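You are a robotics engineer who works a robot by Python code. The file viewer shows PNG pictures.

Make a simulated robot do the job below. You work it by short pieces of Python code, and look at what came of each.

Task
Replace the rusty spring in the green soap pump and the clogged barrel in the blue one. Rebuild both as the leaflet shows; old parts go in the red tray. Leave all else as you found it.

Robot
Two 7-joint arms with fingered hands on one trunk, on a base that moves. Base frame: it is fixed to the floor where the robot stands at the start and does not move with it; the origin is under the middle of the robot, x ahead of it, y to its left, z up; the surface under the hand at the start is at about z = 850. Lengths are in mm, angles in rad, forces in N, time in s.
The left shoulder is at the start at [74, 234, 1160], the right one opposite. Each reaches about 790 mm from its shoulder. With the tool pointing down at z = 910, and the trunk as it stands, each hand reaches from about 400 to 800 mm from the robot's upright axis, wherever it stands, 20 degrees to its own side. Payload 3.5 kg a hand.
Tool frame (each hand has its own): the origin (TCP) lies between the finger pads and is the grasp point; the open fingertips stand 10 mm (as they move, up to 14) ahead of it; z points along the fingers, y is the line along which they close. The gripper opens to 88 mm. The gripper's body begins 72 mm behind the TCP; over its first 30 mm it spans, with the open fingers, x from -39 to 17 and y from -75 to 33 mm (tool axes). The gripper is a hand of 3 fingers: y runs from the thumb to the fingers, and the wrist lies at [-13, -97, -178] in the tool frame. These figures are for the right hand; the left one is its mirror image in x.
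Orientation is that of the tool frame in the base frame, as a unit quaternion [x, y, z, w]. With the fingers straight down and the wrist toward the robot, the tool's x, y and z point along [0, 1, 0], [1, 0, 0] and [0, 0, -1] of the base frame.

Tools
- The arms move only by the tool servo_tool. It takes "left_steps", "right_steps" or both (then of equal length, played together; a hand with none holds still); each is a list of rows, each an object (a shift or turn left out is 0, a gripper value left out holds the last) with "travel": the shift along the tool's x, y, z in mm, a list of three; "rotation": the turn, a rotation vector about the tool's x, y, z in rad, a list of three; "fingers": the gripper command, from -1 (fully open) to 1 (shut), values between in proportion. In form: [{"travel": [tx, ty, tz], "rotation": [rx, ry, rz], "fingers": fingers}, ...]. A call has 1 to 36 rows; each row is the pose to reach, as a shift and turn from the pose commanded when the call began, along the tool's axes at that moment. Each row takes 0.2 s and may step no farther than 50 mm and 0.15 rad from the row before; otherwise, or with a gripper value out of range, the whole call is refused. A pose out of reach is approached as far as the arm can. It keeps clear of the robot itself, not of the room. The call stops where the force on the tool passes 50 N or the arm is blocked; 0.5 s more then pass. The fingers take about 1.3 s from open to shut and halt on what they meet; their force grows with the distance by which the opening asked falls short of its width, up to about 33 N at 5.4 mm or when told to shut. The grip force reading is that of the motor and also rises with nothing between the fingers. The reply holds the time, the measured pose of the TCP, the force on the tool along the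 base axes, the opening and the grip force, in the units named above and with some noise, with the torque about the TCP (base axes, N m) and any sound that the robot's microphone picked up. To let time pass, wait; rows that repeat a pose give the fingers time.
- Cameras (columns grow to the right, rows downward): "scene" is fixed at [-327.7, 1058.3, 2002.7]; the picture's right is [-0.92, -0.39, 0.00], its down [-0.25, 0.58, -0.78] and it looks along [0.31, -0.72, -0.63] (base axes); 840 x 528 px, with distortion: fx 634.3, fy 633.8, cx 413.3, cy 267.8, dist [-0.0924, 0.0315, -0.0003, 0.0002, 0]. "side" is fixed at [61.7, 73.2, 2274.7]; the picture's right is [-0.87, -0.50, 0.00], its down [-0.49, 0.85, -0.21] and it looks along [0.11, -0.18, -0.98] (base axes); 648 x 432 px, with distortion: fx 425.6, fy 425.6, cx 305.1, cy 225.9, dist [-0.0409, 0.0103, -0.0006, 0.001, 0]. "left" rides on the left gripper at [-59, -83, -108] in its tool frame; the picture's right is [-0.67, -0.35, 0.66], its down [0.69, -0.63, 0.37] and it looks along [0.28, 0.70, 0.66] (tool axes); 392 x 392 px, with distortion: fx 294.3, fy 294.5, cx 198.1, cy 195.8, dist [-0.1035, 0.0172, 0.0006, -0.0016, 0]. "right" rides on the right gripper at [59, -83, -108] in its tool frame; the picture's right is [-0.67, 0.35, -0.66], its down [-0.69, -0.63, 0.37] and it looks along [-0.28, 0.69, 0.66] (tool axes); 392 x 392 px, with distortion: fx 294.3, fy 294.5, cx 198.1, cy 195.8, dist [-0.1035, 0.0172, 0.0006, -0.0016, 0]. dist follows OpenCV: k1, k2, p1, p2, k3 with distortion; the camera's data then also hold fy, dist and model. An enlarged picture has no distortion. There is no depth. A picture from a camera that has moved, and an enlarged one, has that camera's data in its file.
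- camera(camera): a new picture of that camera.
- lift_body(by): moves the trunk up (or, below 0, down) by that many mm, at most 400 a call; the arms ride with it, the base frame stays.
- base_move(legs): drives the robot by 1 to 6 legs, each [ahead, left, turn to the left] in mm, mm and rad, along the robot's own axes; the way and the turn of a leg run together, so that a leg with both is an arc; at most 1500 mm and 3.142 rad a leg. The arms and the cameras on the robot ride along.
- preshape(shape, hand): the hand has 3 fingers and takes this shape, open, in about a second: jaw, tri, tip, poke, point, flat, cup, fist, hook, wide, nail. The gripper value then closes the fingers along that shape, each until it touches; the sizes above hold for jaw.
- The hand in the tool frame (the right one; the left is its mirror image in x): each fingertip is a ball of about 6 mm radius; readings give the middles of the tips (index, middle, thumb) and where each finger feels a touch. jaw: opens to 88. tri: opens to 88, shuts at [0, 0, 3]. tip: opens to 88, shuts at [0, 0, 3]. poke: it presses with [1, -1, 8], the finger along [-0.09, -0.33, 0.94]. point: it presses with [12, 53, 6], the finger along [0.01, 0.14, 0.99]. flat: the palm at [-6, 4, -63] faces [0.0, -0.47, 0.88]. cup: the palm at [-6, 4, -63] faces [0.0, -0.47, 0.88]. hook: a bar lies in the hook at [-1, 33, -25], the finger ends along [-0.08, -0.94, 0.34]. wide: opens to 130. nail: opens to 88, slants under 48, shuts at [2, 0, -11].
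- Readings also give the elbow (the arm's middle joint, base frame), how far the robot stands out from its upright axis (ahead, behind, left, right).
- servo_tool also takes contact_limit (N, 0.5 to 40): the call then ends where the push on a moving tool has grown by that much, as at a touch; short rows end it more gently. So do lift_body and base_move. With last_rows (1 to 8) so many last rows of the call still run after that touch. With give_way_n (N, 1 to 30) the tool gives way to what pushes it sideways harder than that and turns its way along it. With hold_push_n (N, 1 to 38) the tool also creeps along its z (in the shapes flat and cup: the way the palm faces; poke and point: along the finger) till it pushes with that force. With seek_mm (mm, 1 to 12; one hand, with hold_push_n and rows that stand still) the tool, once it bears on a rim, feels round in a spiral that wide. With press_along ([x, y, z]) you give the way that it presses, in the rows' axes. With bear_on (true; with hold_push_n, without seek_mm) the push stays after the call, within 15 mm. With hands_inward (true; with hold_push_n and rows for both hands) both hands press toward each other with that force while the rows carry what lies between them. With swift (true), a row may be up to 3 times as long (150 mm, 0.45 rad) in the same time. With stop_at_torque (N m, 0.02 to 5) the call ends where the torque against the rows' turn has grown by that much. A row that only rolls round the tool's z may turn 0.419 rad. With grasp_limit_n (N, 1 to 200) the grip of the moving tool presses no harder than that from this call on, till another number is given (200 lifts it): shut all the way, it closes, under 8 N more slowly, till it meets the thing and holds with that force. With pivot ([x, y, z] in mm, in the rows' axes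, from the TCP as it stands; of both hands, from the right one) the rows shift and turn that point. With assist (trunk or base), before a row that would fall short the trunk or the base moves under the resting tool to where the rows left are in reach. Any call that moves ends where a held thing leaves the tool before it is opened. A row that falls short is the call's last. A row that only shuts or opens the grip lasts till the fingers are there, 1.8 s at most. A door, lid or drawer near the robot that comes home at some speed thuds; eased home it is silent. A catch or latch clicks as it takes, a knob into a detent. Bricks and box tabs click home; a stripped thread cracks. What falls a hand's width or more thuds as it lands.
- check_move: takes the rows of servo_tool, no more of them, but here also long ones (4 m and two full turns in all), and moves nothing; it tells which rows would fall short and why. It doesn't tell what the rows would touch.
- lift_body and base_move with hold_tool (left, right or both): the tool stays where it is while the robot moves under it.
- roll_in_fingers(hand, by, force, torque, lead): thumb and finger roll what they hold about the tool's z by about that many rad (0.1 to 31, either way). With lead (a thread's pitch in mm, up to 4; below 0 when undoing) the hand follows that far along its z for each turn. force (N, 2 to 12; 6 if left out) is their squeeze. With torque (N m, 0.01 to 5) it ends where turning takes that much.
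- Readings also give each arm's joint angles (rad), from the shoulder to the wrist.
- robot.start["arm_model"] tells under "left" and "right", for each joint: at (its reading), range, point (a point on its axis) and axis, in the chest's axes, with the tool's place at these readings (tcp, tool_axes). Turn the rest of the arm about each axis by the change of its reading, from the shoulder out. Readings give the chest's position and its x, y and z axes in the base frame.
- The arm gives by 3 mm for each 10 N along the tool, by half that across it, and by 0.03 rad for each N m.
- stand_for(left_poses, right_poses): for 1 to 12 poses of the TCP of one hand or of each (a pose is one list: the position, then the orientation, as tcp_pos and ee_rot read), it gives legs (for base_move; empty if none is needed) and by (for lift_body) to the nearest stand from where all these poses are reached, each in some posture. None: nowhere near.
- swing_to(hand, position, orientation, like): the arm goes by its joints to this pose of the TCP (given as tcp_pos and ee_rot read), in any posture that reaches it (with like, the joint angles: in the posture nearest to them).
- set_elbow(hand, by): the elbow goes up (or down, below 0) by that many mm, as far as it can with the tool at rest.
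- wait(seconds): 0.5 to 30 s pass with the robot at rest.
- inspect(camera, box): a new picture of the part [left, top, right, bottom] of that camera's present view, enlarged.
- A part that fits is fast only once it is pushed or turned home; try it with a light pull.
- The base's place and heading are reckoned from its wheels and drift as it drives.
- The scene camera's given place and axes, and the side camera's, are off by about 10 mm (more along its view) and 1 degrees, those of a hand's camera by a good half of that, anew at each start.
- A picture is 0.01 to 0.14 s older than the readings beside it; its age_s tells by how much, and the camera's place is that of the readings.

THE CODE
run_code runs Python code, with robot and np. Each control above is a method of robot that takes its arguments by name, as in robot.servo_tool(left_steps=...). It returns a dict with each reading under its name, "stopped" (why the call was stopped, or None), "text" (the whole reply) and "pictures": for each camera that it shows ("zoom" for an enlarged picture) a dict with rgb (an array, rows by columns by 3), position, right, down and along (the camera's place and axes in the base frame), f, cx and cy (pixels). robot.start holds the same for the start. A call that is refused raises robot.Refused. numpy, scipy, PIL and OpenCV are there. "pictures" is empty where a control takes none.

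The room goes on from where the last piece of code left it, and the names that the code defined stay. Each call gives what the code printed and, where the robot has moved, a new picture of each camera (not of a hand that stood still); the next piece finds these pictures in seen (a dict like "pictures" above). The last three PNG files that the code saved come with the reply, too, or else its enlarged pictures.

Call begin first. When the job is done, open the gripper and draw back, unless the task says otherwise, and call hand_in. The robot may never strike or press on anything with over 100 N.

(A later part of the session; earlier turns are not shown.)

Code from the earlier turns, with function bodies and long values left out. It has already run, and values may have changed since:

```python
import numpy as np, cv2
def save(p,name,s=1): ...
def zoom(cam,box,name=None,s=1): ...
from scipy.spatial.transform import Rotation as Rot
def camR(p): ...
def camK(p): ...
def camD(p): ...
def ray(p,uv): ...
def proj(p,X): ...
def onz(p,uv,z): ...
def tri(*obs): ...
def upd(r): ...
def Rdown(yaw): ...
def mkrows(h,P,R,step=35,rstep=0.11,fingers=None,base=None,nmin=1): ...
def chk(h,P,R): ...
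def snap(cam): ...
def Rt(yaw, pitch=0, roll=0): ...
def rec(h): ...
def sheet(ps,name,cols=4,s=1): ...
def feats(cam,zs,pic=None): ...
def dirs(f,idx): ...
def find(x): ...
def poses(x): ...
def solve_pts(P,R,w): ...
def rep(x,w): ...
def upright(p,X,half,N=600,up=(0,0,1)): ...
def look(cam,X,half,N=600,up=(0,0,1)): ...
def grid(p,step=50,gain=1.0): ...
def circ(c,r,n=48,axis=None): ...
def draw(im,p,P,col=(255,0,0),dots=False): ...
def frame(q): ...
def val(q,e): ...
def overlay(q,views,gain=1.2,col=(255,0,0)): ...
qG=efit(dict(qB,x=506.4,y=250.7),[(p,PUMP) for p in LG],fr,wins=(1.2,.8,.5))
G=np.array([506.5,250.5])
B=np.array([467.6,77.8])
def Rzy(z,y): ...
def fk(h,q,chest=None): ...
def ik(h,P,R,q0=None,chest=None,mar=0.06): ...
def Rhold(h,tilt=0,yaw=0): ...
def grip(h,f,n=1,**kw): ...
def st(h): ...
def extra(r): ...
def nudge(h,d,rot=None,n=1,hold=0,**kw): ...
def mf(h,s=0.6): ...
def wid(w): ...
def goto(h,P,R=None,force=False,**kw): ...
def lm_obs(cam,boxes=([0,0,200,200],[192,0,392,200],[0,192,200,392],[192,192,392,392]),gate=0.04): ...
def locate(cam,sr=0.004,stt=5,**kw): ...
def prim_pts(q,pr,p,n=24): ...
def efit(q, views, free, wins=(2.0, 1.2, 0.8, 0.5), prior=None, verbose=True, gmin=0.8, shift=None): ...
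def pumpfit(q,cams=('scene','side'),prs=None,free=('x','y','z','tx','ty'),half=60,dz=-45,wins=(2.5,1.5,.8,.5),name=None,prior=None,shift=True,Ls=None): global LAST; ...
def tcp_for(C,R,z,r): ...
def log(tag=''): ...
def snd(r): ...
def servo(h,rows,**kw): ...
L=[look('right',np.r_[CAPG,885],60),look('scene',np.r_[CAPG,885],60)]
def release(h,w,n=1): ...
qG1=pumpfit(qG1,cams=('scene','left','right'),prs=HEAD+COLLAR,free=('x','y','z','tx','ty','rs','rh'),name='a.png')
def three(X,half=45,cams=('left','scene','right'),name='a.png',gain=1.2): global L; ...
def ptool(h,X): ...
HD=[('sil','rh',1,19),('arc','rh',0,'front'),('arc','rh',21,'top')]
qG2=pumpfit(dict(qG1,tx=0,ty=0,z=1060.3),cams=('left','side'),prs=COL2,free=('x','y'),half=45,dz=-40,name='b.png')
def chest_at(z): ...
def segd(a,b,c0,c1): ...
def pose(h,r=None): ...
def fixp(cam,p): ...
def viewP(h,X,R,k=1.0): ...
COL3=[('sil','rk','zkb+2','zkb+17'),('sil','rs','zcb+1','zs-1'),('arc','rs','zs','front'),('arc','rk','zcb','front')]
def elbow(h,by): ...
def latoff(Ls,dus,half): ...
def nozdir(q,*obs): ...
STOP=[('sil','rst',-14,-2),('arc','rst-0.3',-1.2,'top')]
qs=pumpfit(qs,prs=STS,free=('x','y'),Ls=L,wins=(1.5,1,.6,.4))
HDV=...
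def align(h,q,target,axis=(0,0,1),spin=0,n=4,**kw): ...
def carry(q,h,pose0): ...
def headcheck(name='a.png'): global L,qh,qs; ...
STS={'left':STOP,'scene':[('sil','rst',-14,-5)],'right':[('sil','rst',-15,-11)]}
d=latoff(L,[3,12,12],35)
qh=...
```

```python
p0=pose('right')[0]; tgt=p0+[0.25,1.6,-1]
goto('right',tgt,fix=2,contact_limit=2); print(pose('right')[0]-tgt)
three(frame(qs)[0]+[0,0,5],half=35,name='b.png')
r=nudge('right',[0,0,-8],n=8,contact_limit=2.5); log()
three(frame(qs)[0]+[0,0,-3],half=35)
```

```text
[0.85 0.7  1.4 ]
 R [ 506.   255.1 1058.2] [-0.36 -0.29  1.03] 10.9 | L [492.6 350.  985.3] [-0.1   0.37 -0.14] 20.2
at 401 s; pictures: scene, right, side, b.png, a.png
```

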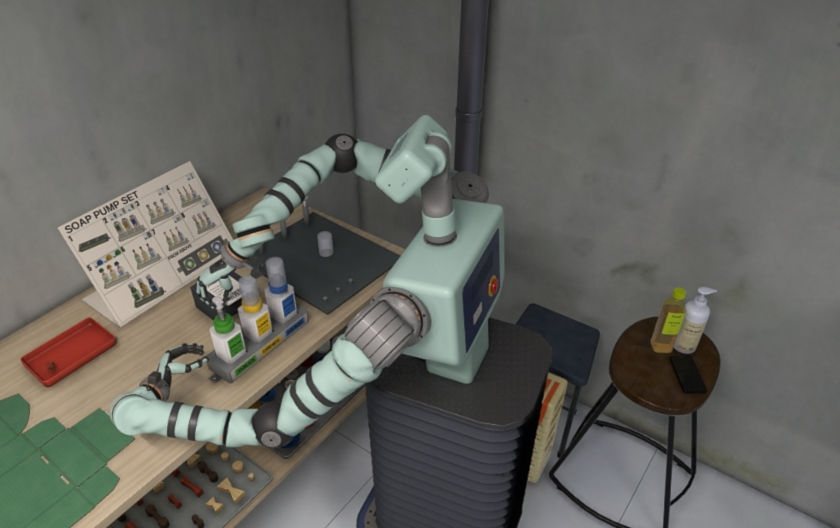

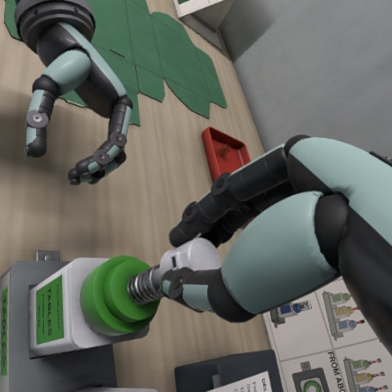

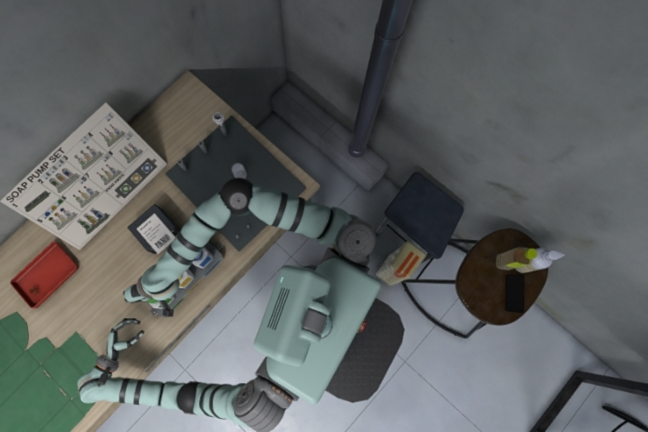

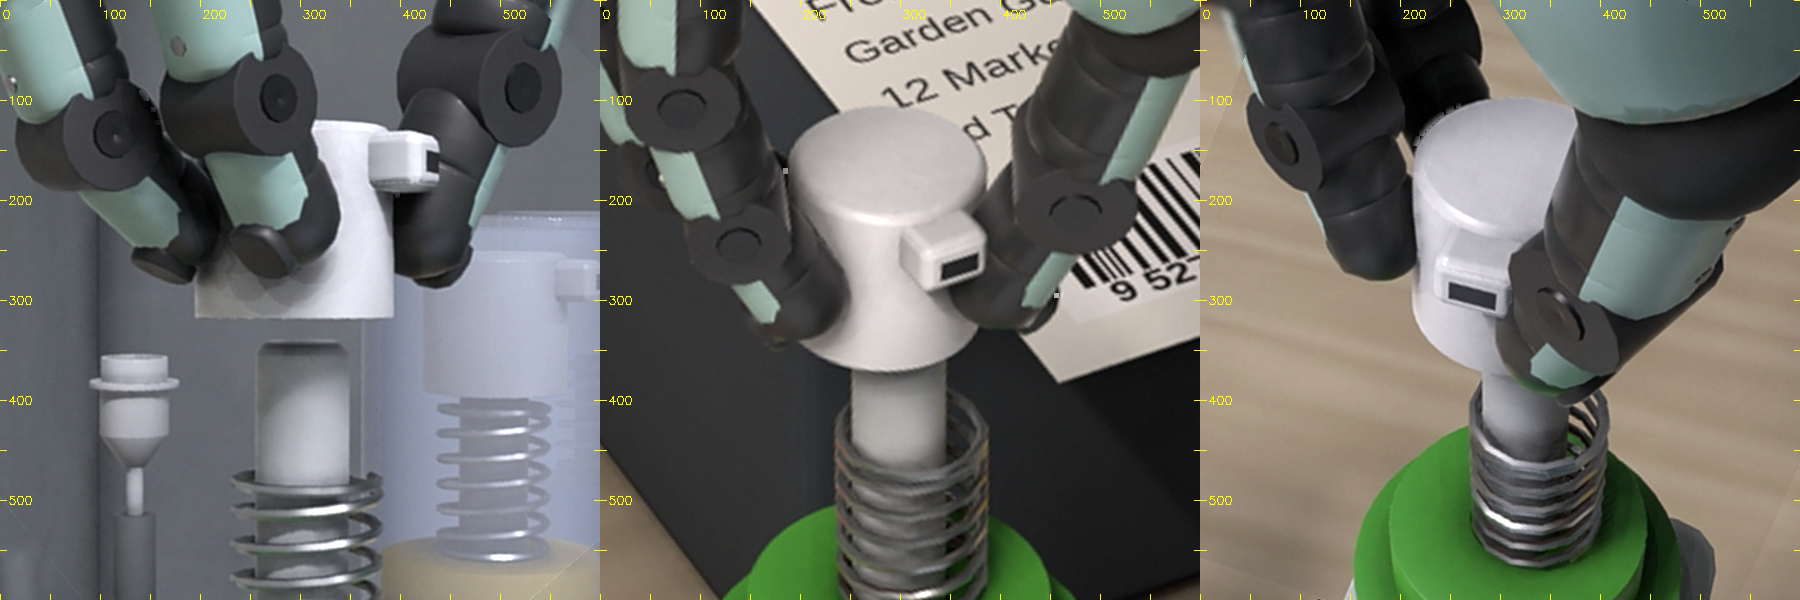

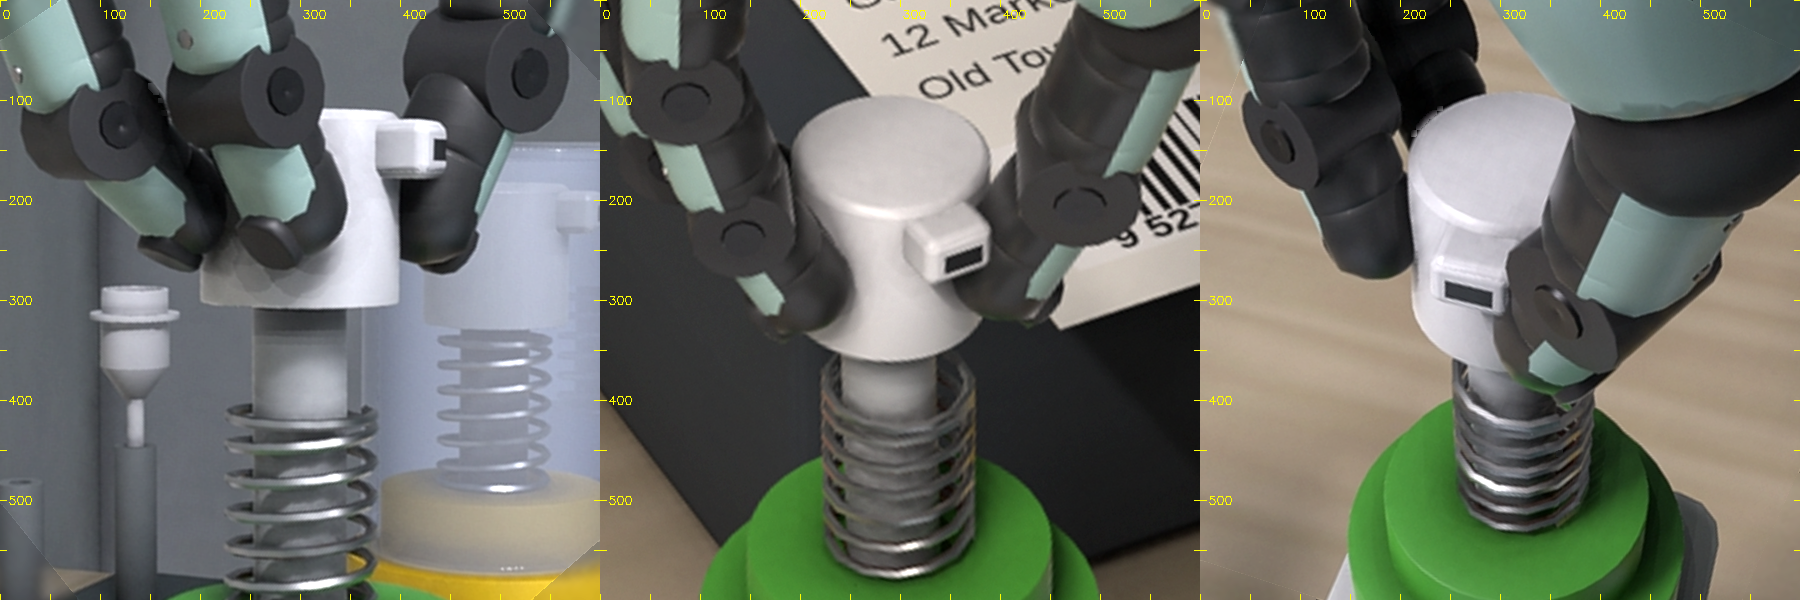

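```python
for i in range(7):
    r=nudge('right',[0,-0.1,-2],n=2,contact_limit=8); rr=log(i); snd(rr)
    if rr['right_mean force'][2]>9: break
three(np.r_[G,1032],half=35)
```

```text
0 R [ 505.8  253.6 1055.9] [-0.37  0.06  2.77] 10.9 | L [492.5 349.9 985.4] [0.31 0.19 0.11] 20.2
1 R [ 506.7  253.7 1052.4] [-0.47 -0.43  2.93] 10.9 | L [492.5 350.  985.4] [0.22 0.12 0.17] 20.2
2 R [ 507.6  254.9 1052.3] [-0.48 -0.02  3.43] 10.9 | L [492.4 349.9 985.4] [0.   0.03 0.3 ] 20.2
3 R [ 507.4  253.7 1050.2] [-0.39 -0.34  6.17] 11.0 | L [492.3 349.9 985.5] [ 0.35  0.36 -0.1 ] 20.2
4 R [ 507.5  254.3 1049.6] [-0.59 -0.18  7.79] 11.1 | L [491.8 350.1 984.7] [0.13 0.51 0.19] 20.2
5 R [ 506.4  254.7 1047.8] [-1.14  0.08 10.41] 11.5 | L [491.7 350.1 984.8] [-0.24 -0.1  -0.07] 20.2
at 409 s; pictures: scene, right, side, a.png
```

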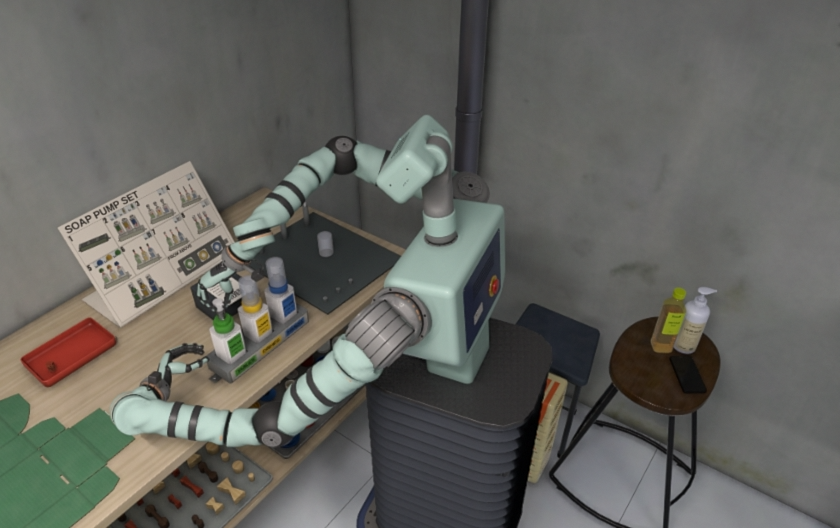

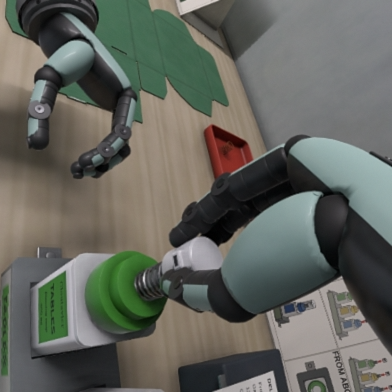

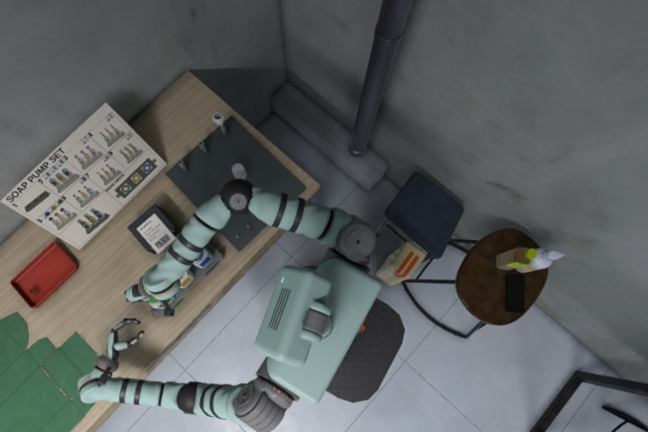

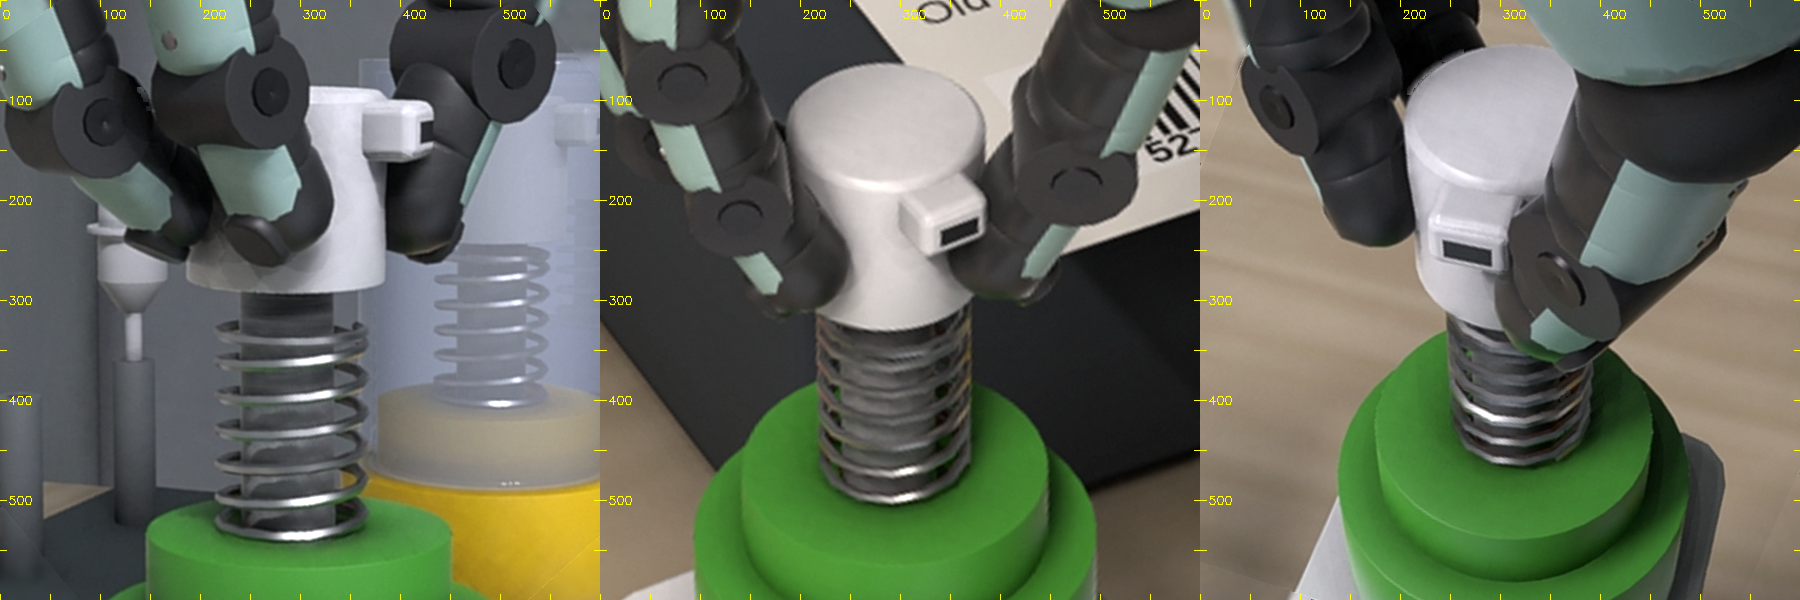

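```python
r=grip('right',1,grasp_limit_n=16); log('grip')
for i in range(5):
    r=nudge('right',[-0.15,-0.15,-1.5],n=2,contact_limit=8); rr=log(i); snd(rr)
    if rr['right_mean force'][2]>18: break
three(np.r_[G,1032],half=35)
```

```text
grip R [ 507.6  253.5 1047.3] [-1.2  -0.25  8.75] 10.3 | L [491.8 350.2 984.7] [ 0.14  0.01 -0.06] 20.2
   > heard: snap
0 R [ 506.   253.7 1043.8] [-0.3   0.53  7.06] 10.8 | L [492.  350.3 984.6] [ 0.56 -0.43  0.11] 20.2
1 R [ 506.7  253.7 1043.3] [-0.41  0.99  5.35] 10.0 | L [492.  350.2 984.6] [ 0.33  0.13 -0.24] 20.2
2 R [ 506.6  254.  1042.1] [-0.73  1.1   5.87] 8.9 | L [491.9 350.3 984.7] [0.36 0.   0.18] 20.2
3 R [ 506.7  254.4 1037.4] [0.24 0.15 0.2 ] 0.2 | L [492.3 349.3 985.1] [0.29 0.29 0.24] 20.2
4 R [ 506.6  254.3 1035.6] [-0.04  0.87  0.17] 0.2 | L [492.2 349.4 985.1] [-0.2   0.12  0.3 ] 20.2
at 419 s; pictures: scene, right, side, a.png
```

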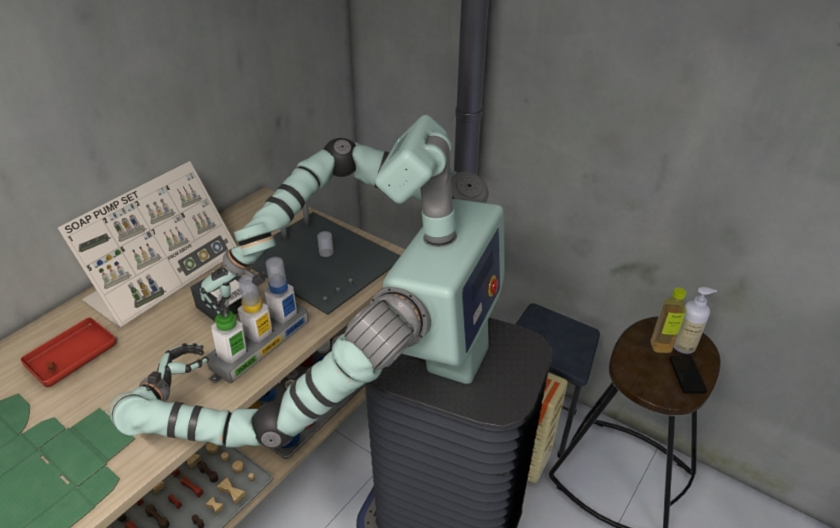

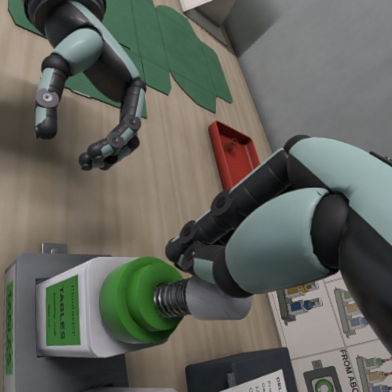

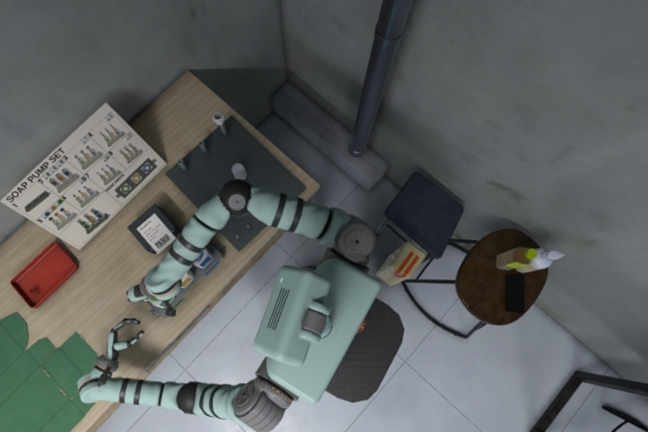

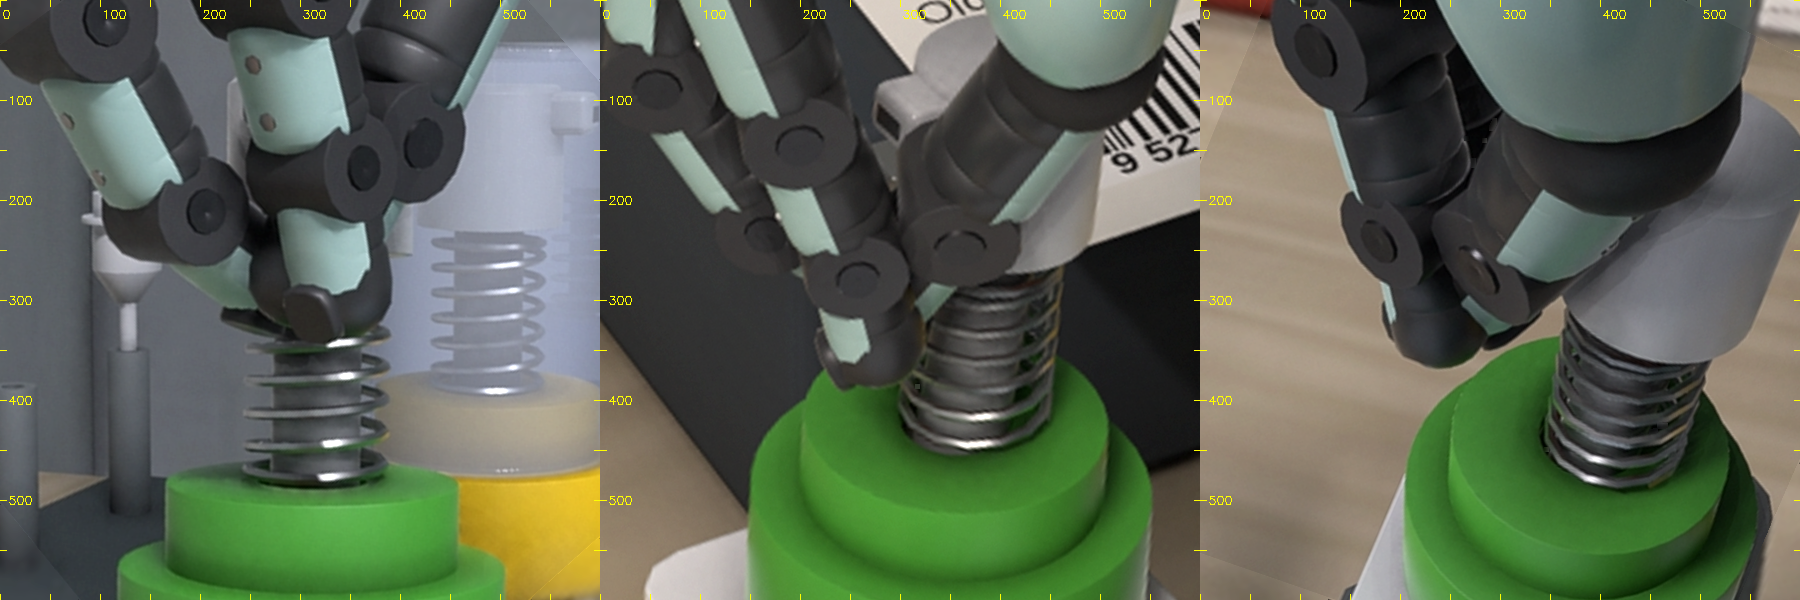

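```python
rows=[{'fingers':wid(w)} for w in (4,8,12,16,20,24,28,32,38,44,50)]
r=servo('right',rows); log(); st('right')
three(np.r_[G,1025],half=45,name='b.png')
r=nudge('right',[0,0,55],n=8,contact_limit=2); log()
three(np.r_[G,1025],half=45)
```

```text
R [ 505.7  253.9 1035.8] [-0.05 -0.38  0.2 ] 48.5 | L [492.2 349.3 985.1] [ 0.08 -0.26 -0.03] 20.2
right p [ 505.7  253.9 1035.8] F [-0.6, -0.5, -0.5] T [0.01, -0.01, -0.02] w 48.5 gf 0.1 tips [[7.8, 31.0, 2.8], [-7.2, 31.2, 2.6], [-1.6, -31.2, 2.6]]
 R [ 507.2  253.8 1090.6] [ 0.28  0.25 -0.25] 48.5 | L [492.2 349.3 985.1] [0.24 0.05 0.  ] 20.2
at 426 s; pictures: scene, right, side, b.png, a.png
```

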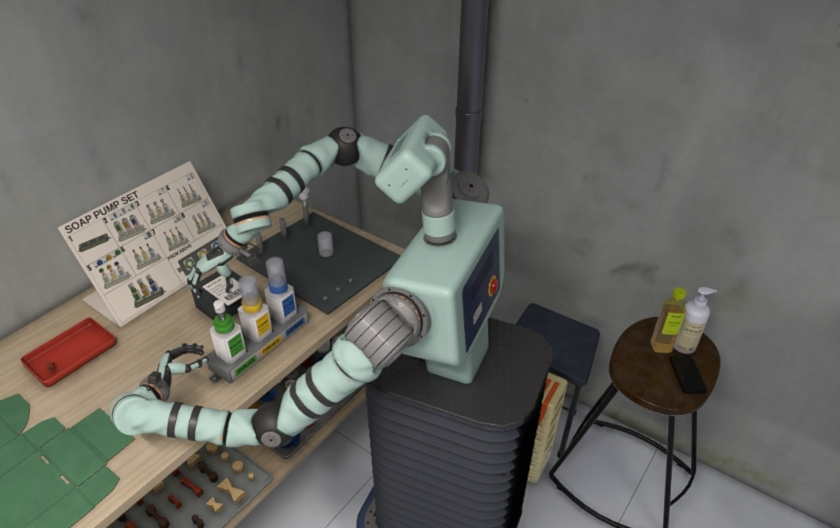

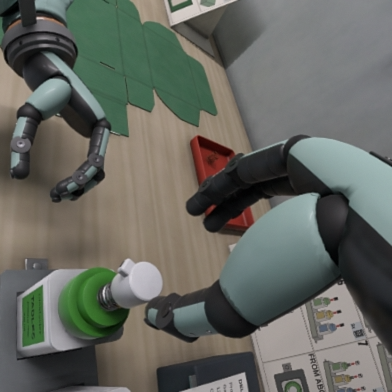

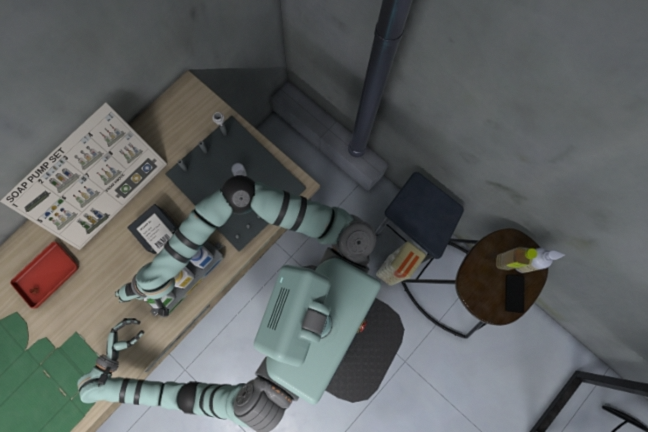

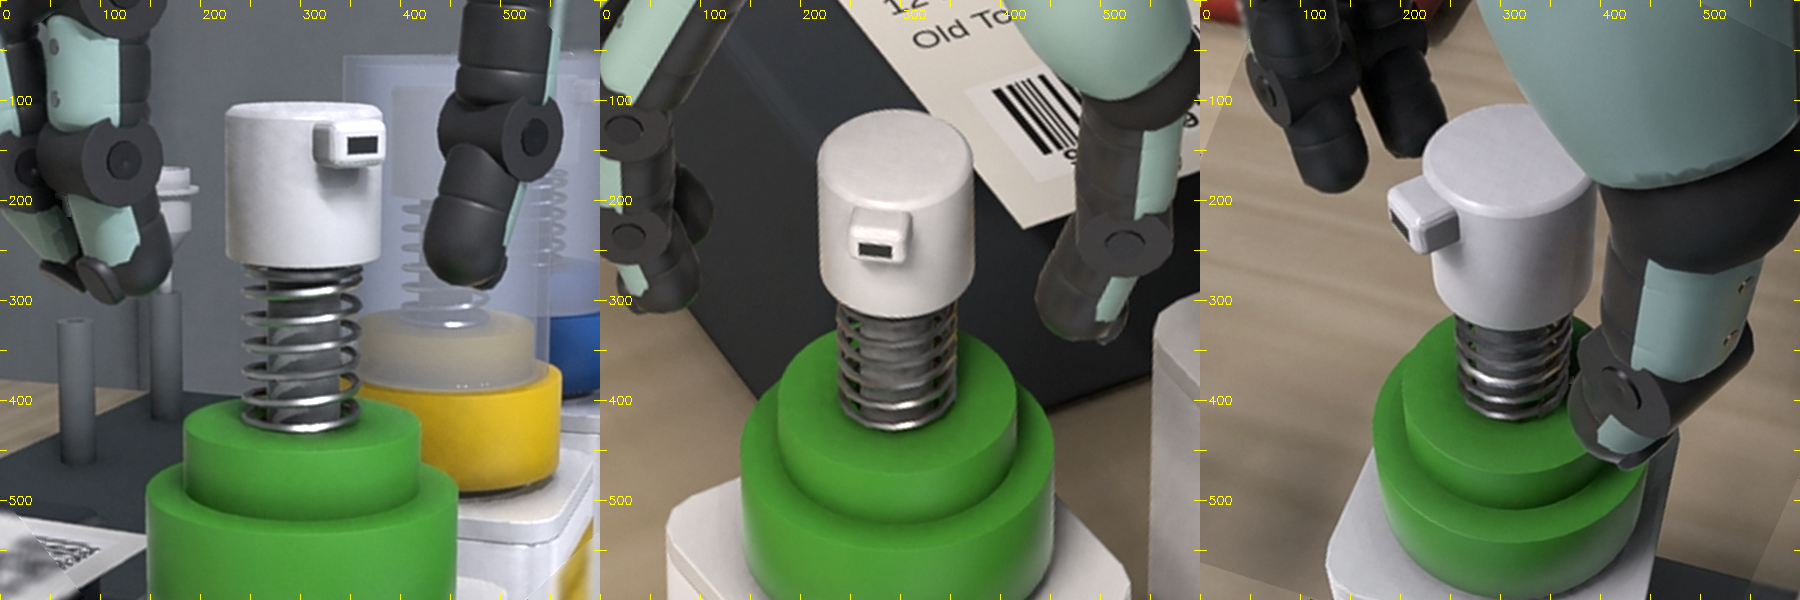

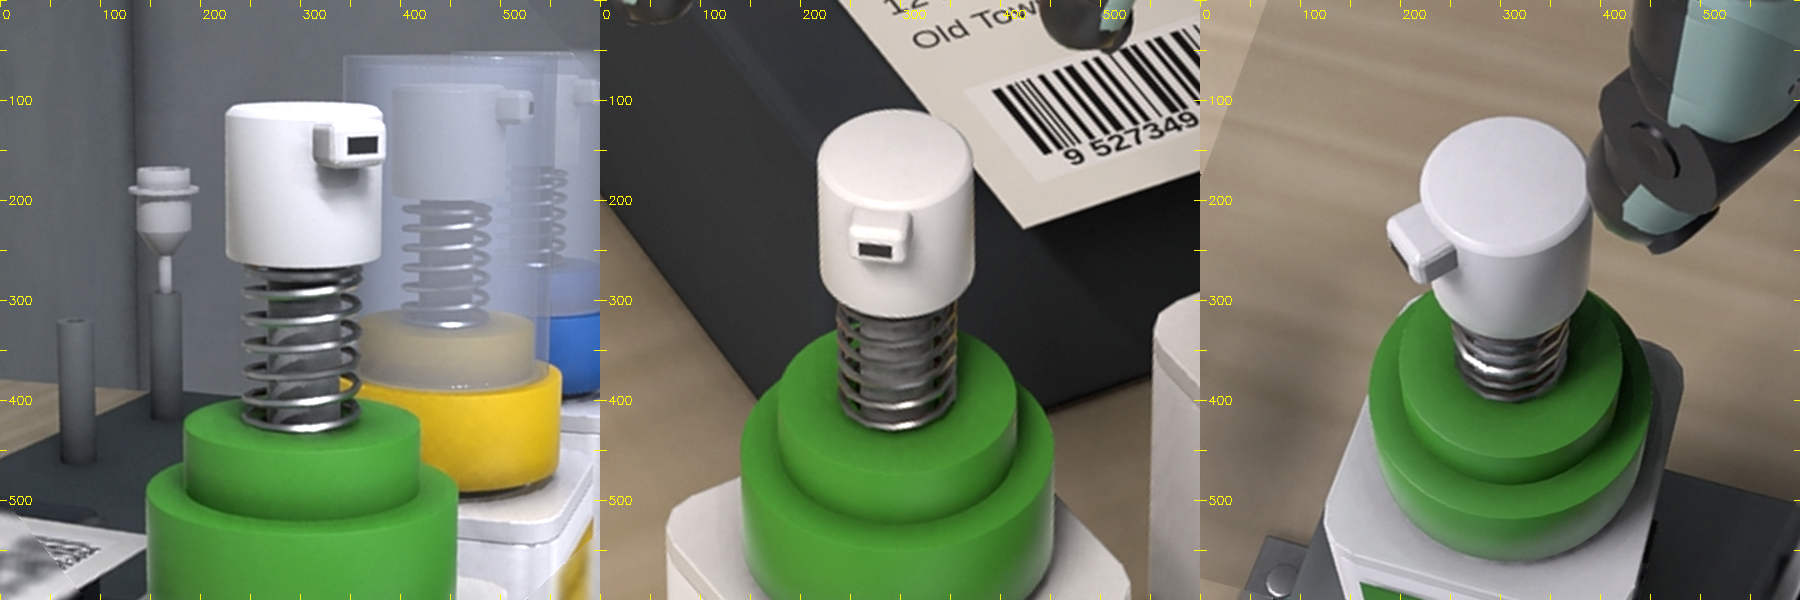

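```python
qk=pumpfit(dict(qG2,tx=0,ty=0,x=507,y=250.5),prs=COL3,free=('x','y','z'),Ls=L)
qh=pumpfit(dict(qh,x=507,y=250.5,z=1031.5,tx=0,ty=0),prs=HD,Ls=L,shift=False,wins=(1.5,1,.6,.4),name='a.png',prior={'tx':30,'ty':30})
an=nozdir(qh,(L[0],(362,145)),(L[1],(274,250)))
print('head bottom over collar step',qh['z']-(qk['z']+qk['zcb']), 'orig',qG1['zhb']-qG1['zcb'])
Y=(G+B)/2
qY=pumpfit(dict(qG,x=Y[0],y=Y[1],tx=0,ty=0),cams=('left','scene'),free=('x','y','z','zhb','zcb'),name='b.png'); print(qY['zhb']-qY['zcb'])
```

```text
{'x': 506.94, 'y': 250.39, 'z': 1059.58} med 0.065 inl 0.78 shifts [ 0.65 -0.64 -0.12  0.14  1.25 -0.29]
{'x': 506.92, 'y': 250.31, 'z': 1031.68, 'tx': -29.95, 'ty': 67.46} med 0.073 inl 0.75 shifts 
nozzle [ 496.86  264.76 1048.67] [0.2 0.2] r 16.328341016405734 angle 125.72943181977652
head bottom over collar step 36.10146315254997 orig 36.377407894501026
{'x': 487.74, 'y': 162.96, 'z': 1059.65, 'zhb': -27.71, 'zcb': -64.06} med 0.056 inl 0.76 shifts [ 0.77 -0.66 -0.27  0.22]
36.34991818403101
at 426 s; pictures: a.png, b.png
```

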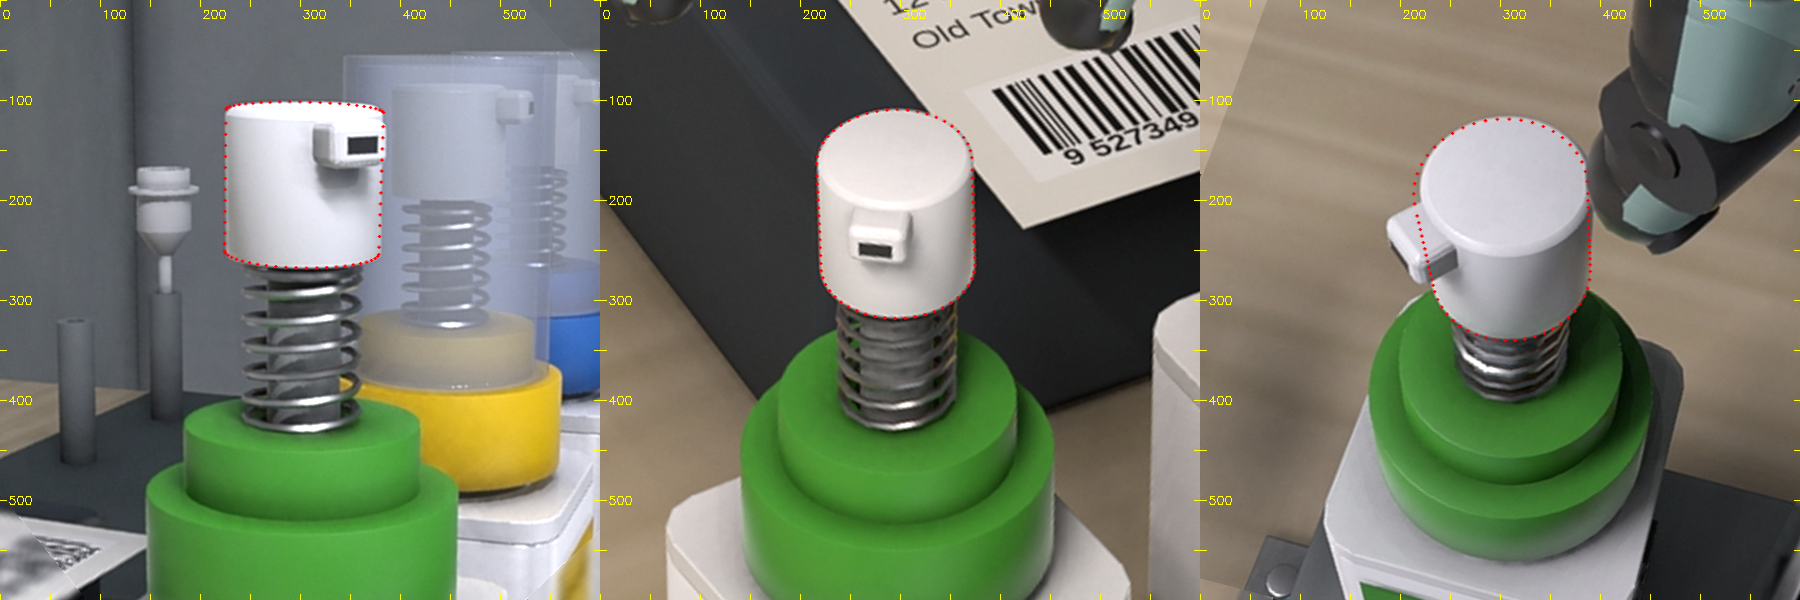

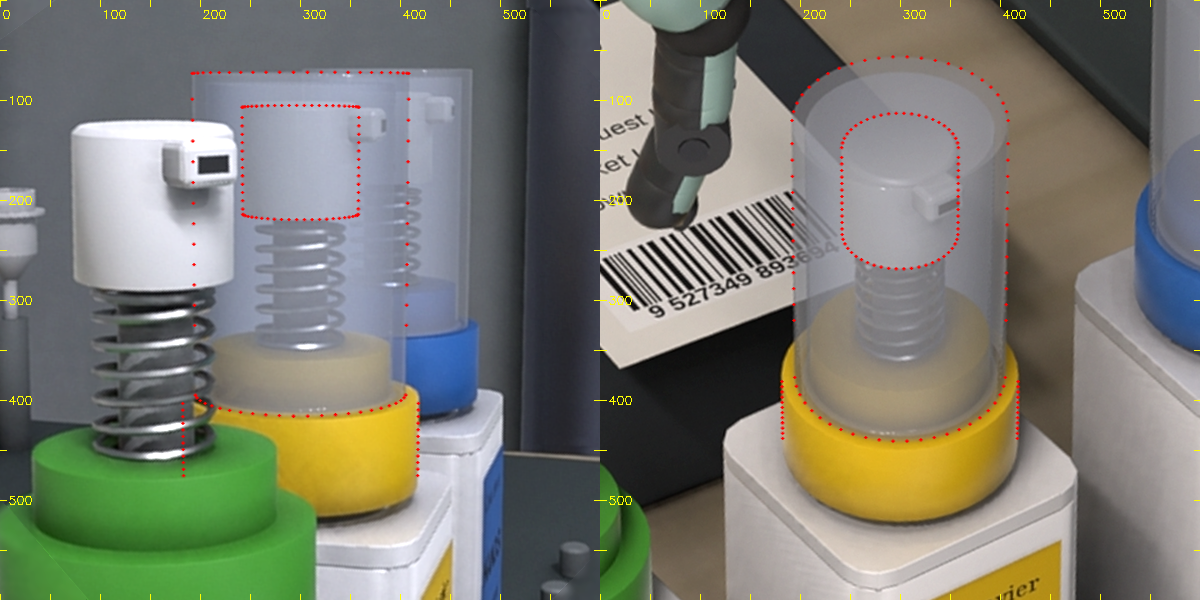

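```python
C=np.array([qk['x'],qk['y']])
Ra=Rt(an+52-180); print(an+52-180)
grip('right',wid(48))
P=np.r_[C,1046]-Ra.apply([-2.5,-2.3,0])
goto('right',P+[0,0,45],Ra)
goto('right',P+[0,0,18],Ra,step=10,contact_limit=3)
goto('right',P,Ra,step=8,contact_limit=3,fix=2)
r=grip('right',1,grasp_limit_n=5); st('right')
def spin(h,C,deg,dz=0,n=None,**kw):
    p,R=pose(h); n=n or int(abs(deg)/5)+1; c=np.r_[C[0],C[1],p[2]]; rows=[]
    for i in range(1,n+1):
        Rc=Rot.from_euler('z',deg*i/n,degrees=True)
        rows.append({'travel':R.inv().apply(c+Rc.apply(p-c)-p+[0,0,dz*i/n]).tolist(),'rotation':R.inv().apply(Rc.as_rotvec()).tolist()})
    t=robot.check_move(**{h+'_steps':rows})['text']
    if not t.startswith('every'): raise RuntimeError(t)
    return servo(h,rows,**kw)
spin('right',C,167.3-an,dz=1); log(); st('right')
three(np.r_[G,1035],half=40,name='b.png')
z0=pose('right')[0][2]
r=nudge('right',[0,0,13],n=8,contact_limit=2); log()
for i in range(4):
    r=nudge('right',[0,0,1.5],n=2,contact_limit=2); rr=log()
    if rr['right_mean force'][2]<-1.8: break
three(np.r_[G,1035],half=40)
```

```text
-2.270568180223478
goto err right [ 2.37  0.7  -1.2 ] [-0.08 -0.08  0.16]
goto err right [ 1.67 -0.5  -1.1 ] [-0.16  0.    0.16]
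right p [ 510.   251.9 1045. ] F [-1.1, 0.1, 1.0] T [-0.04, -0.02, -0.03] w 15.0 gf 3.3 tips [[6.6, 11.4, 2.4], [-7.0, 13.0, 3.6], [0.6, -16.7, 2.2]]
 R [ 505.9  253.7 1048.3] [-0.08 -0.12 -0.01] 14.1 | L [492.3 349.3 985. ] [0.49 0.33 0.25] 20.2
right p [ 505.9  253.7 1048.3] F [-0.4, 0.0, 0.3] T [-0.04, -0.02, 0.01] w 14.1 gf 4.8 tips [[8.2, 10.6, 3.3], [-8.0, 13.0, 4.0], [0.1, -15.6, 2.8]]
 R [ 506.9  253.5 1061.9] [-0.06 -0.11 -0.02] 15.1 | L [492.2 349.3 985.1] [ 0.04 -0.14 -0.07] 20.2
 R [ 506.5  253.2 1063. ] [ 0.13  0.08 -0.78] 15.1 | L [492.2 349.4 985. ] [-0.07 -0.03  0.05] 20.2
 R [ 506.3  252.7 1063.5] [ 0.38 -0.44 -1.04] 15.1 | L [492.3 349.4 985. ] [-0.1   0.04 -0.14] 20.2
 R [ 505.1  253.5 1065.5] [ 0.07 -0.03 -0.96] 12.6 | L [492.2 349.4 985. ] [ 0.34 -0.01  0.04] 20.2
 R [ 507.5  254.8 1066.7] [ 0.38 -0.3  -1.04] 12.6 | L [492.3 349.3 985. ] [-0.3  -0.46 -0.08] 20.2
at 445 s; pictures: scene, right, side, b.png, a.png
```

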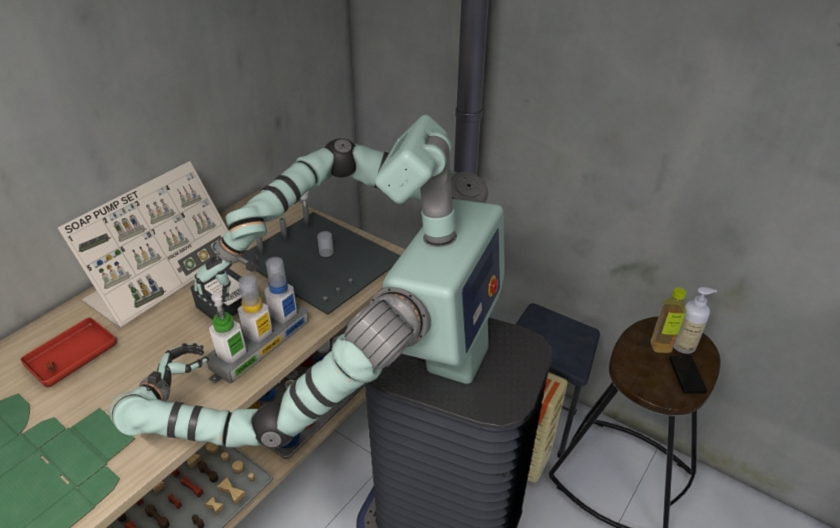

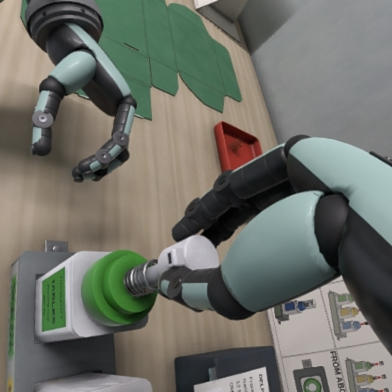

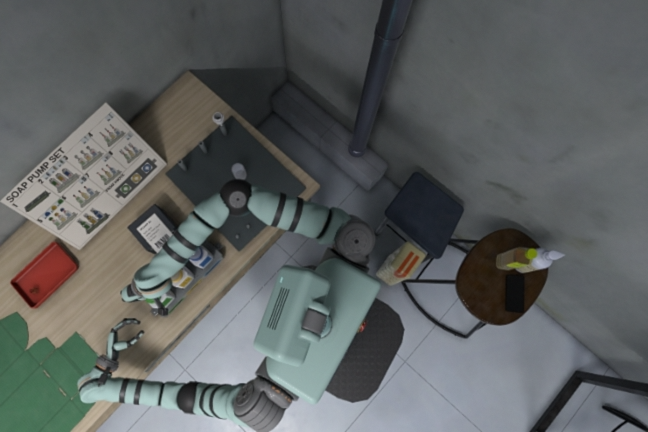

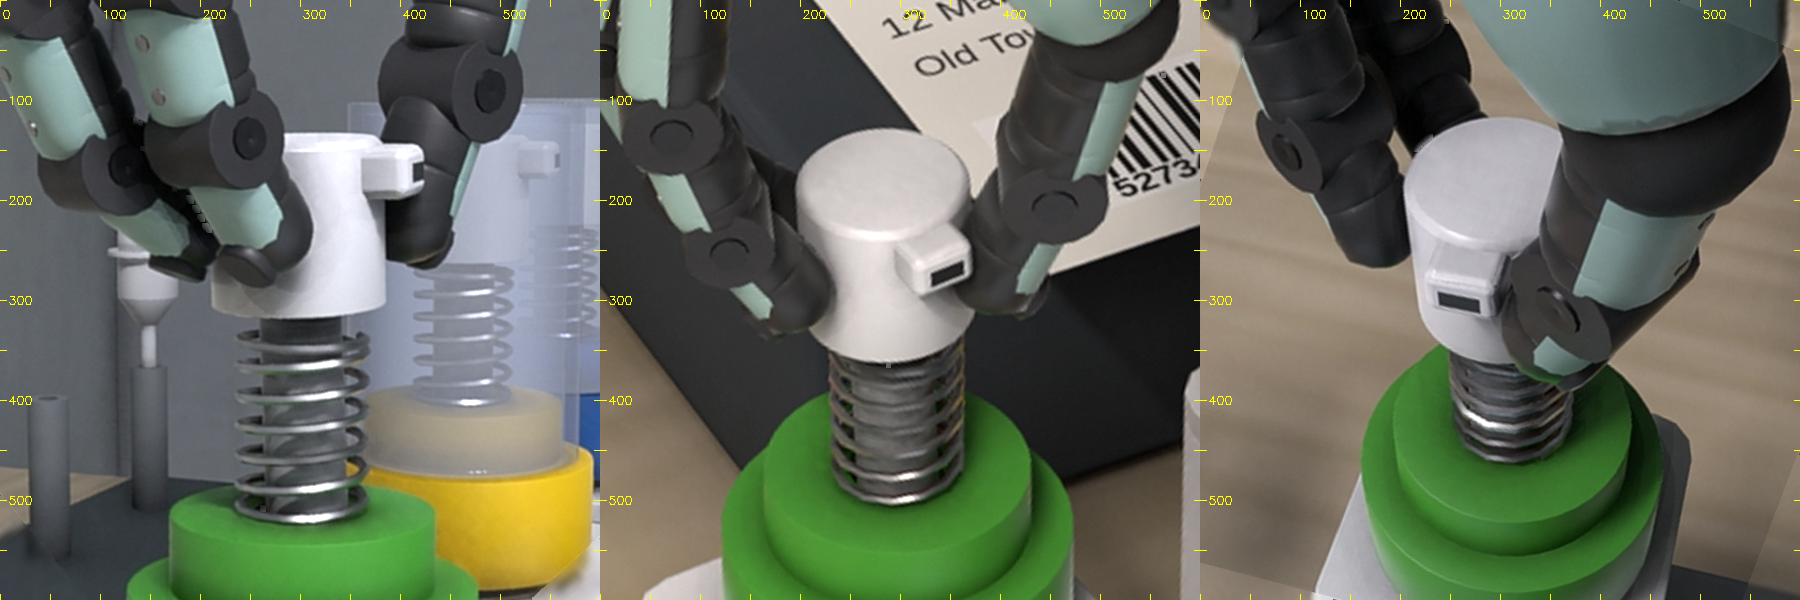

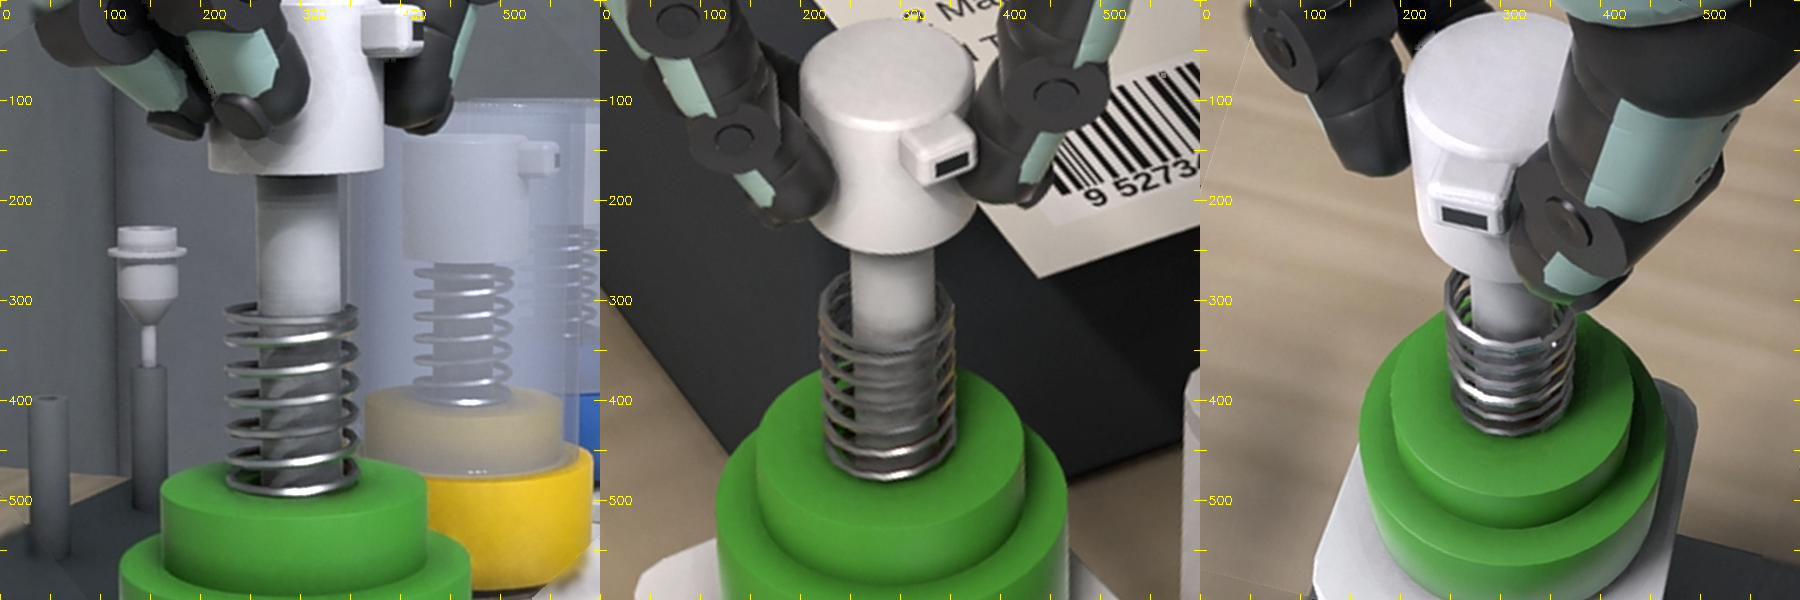

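```python
p=pose('right')[0]
r=goto('right',np.r_[506.9,253.6,1048],step=2,contact_limit=1.5); log()
r=nudge('right',[0,0,-3],n=4,contact_limit=1.0); log()
rows=[{'fingers':wid(w)} for w in (22,26,30,38,48)]
servo('right',rows); 
r=nudge('right',[0,0,50],n=8,contact_limit=2)
three(np.r_[G,1025],half=45)
qk=pumpfit(dict(qk,tx=0,ty=0),prs=COL3,free=('x','y','z'),Ls=L)
qh=pumpfit(dict(qh,x=qk['x'],y=qk['y'],z=1031.7,tx=0,ty=0),prs=HD,Ls=L,shift=False,wins=(1.5,1,.6,.4),name='a.png',prior={'tx':10,'ty':10})
```

```text
R [ 505.   251.9 1049.3] [-0.28 -0.02  0.25] 12.6 | L [492.2 349.3 985. ] [-0.1  -0.26 -0.12] 20.2
   > stopped in row 4 (right hand): the force on the tool changed by as much as was asked; the commanded pose now lies on the row's line, as far along as the tool got
 R [ 505.   251.6 1046.1] [0.17 0.07 0.26] 12.7 | L [492.2 349.3 985.1] [ 0.24 -0.23 -0.19] 20.2
{'x': 506.61, 'y': 248.64, 'z': 1058.74} med 0.082 inl 0.65 shifts [ 1.29 -0.59  0.09  0.04 -2.53 -1.92]
{'x': 505.62, 'y': 248.04, 'z': 1031.34, 'tx': -4.99, 'ty': 5.46} med 0.049 inl 0.61 shifts
at 456 s; pictures: scene, right, side, a.png
```

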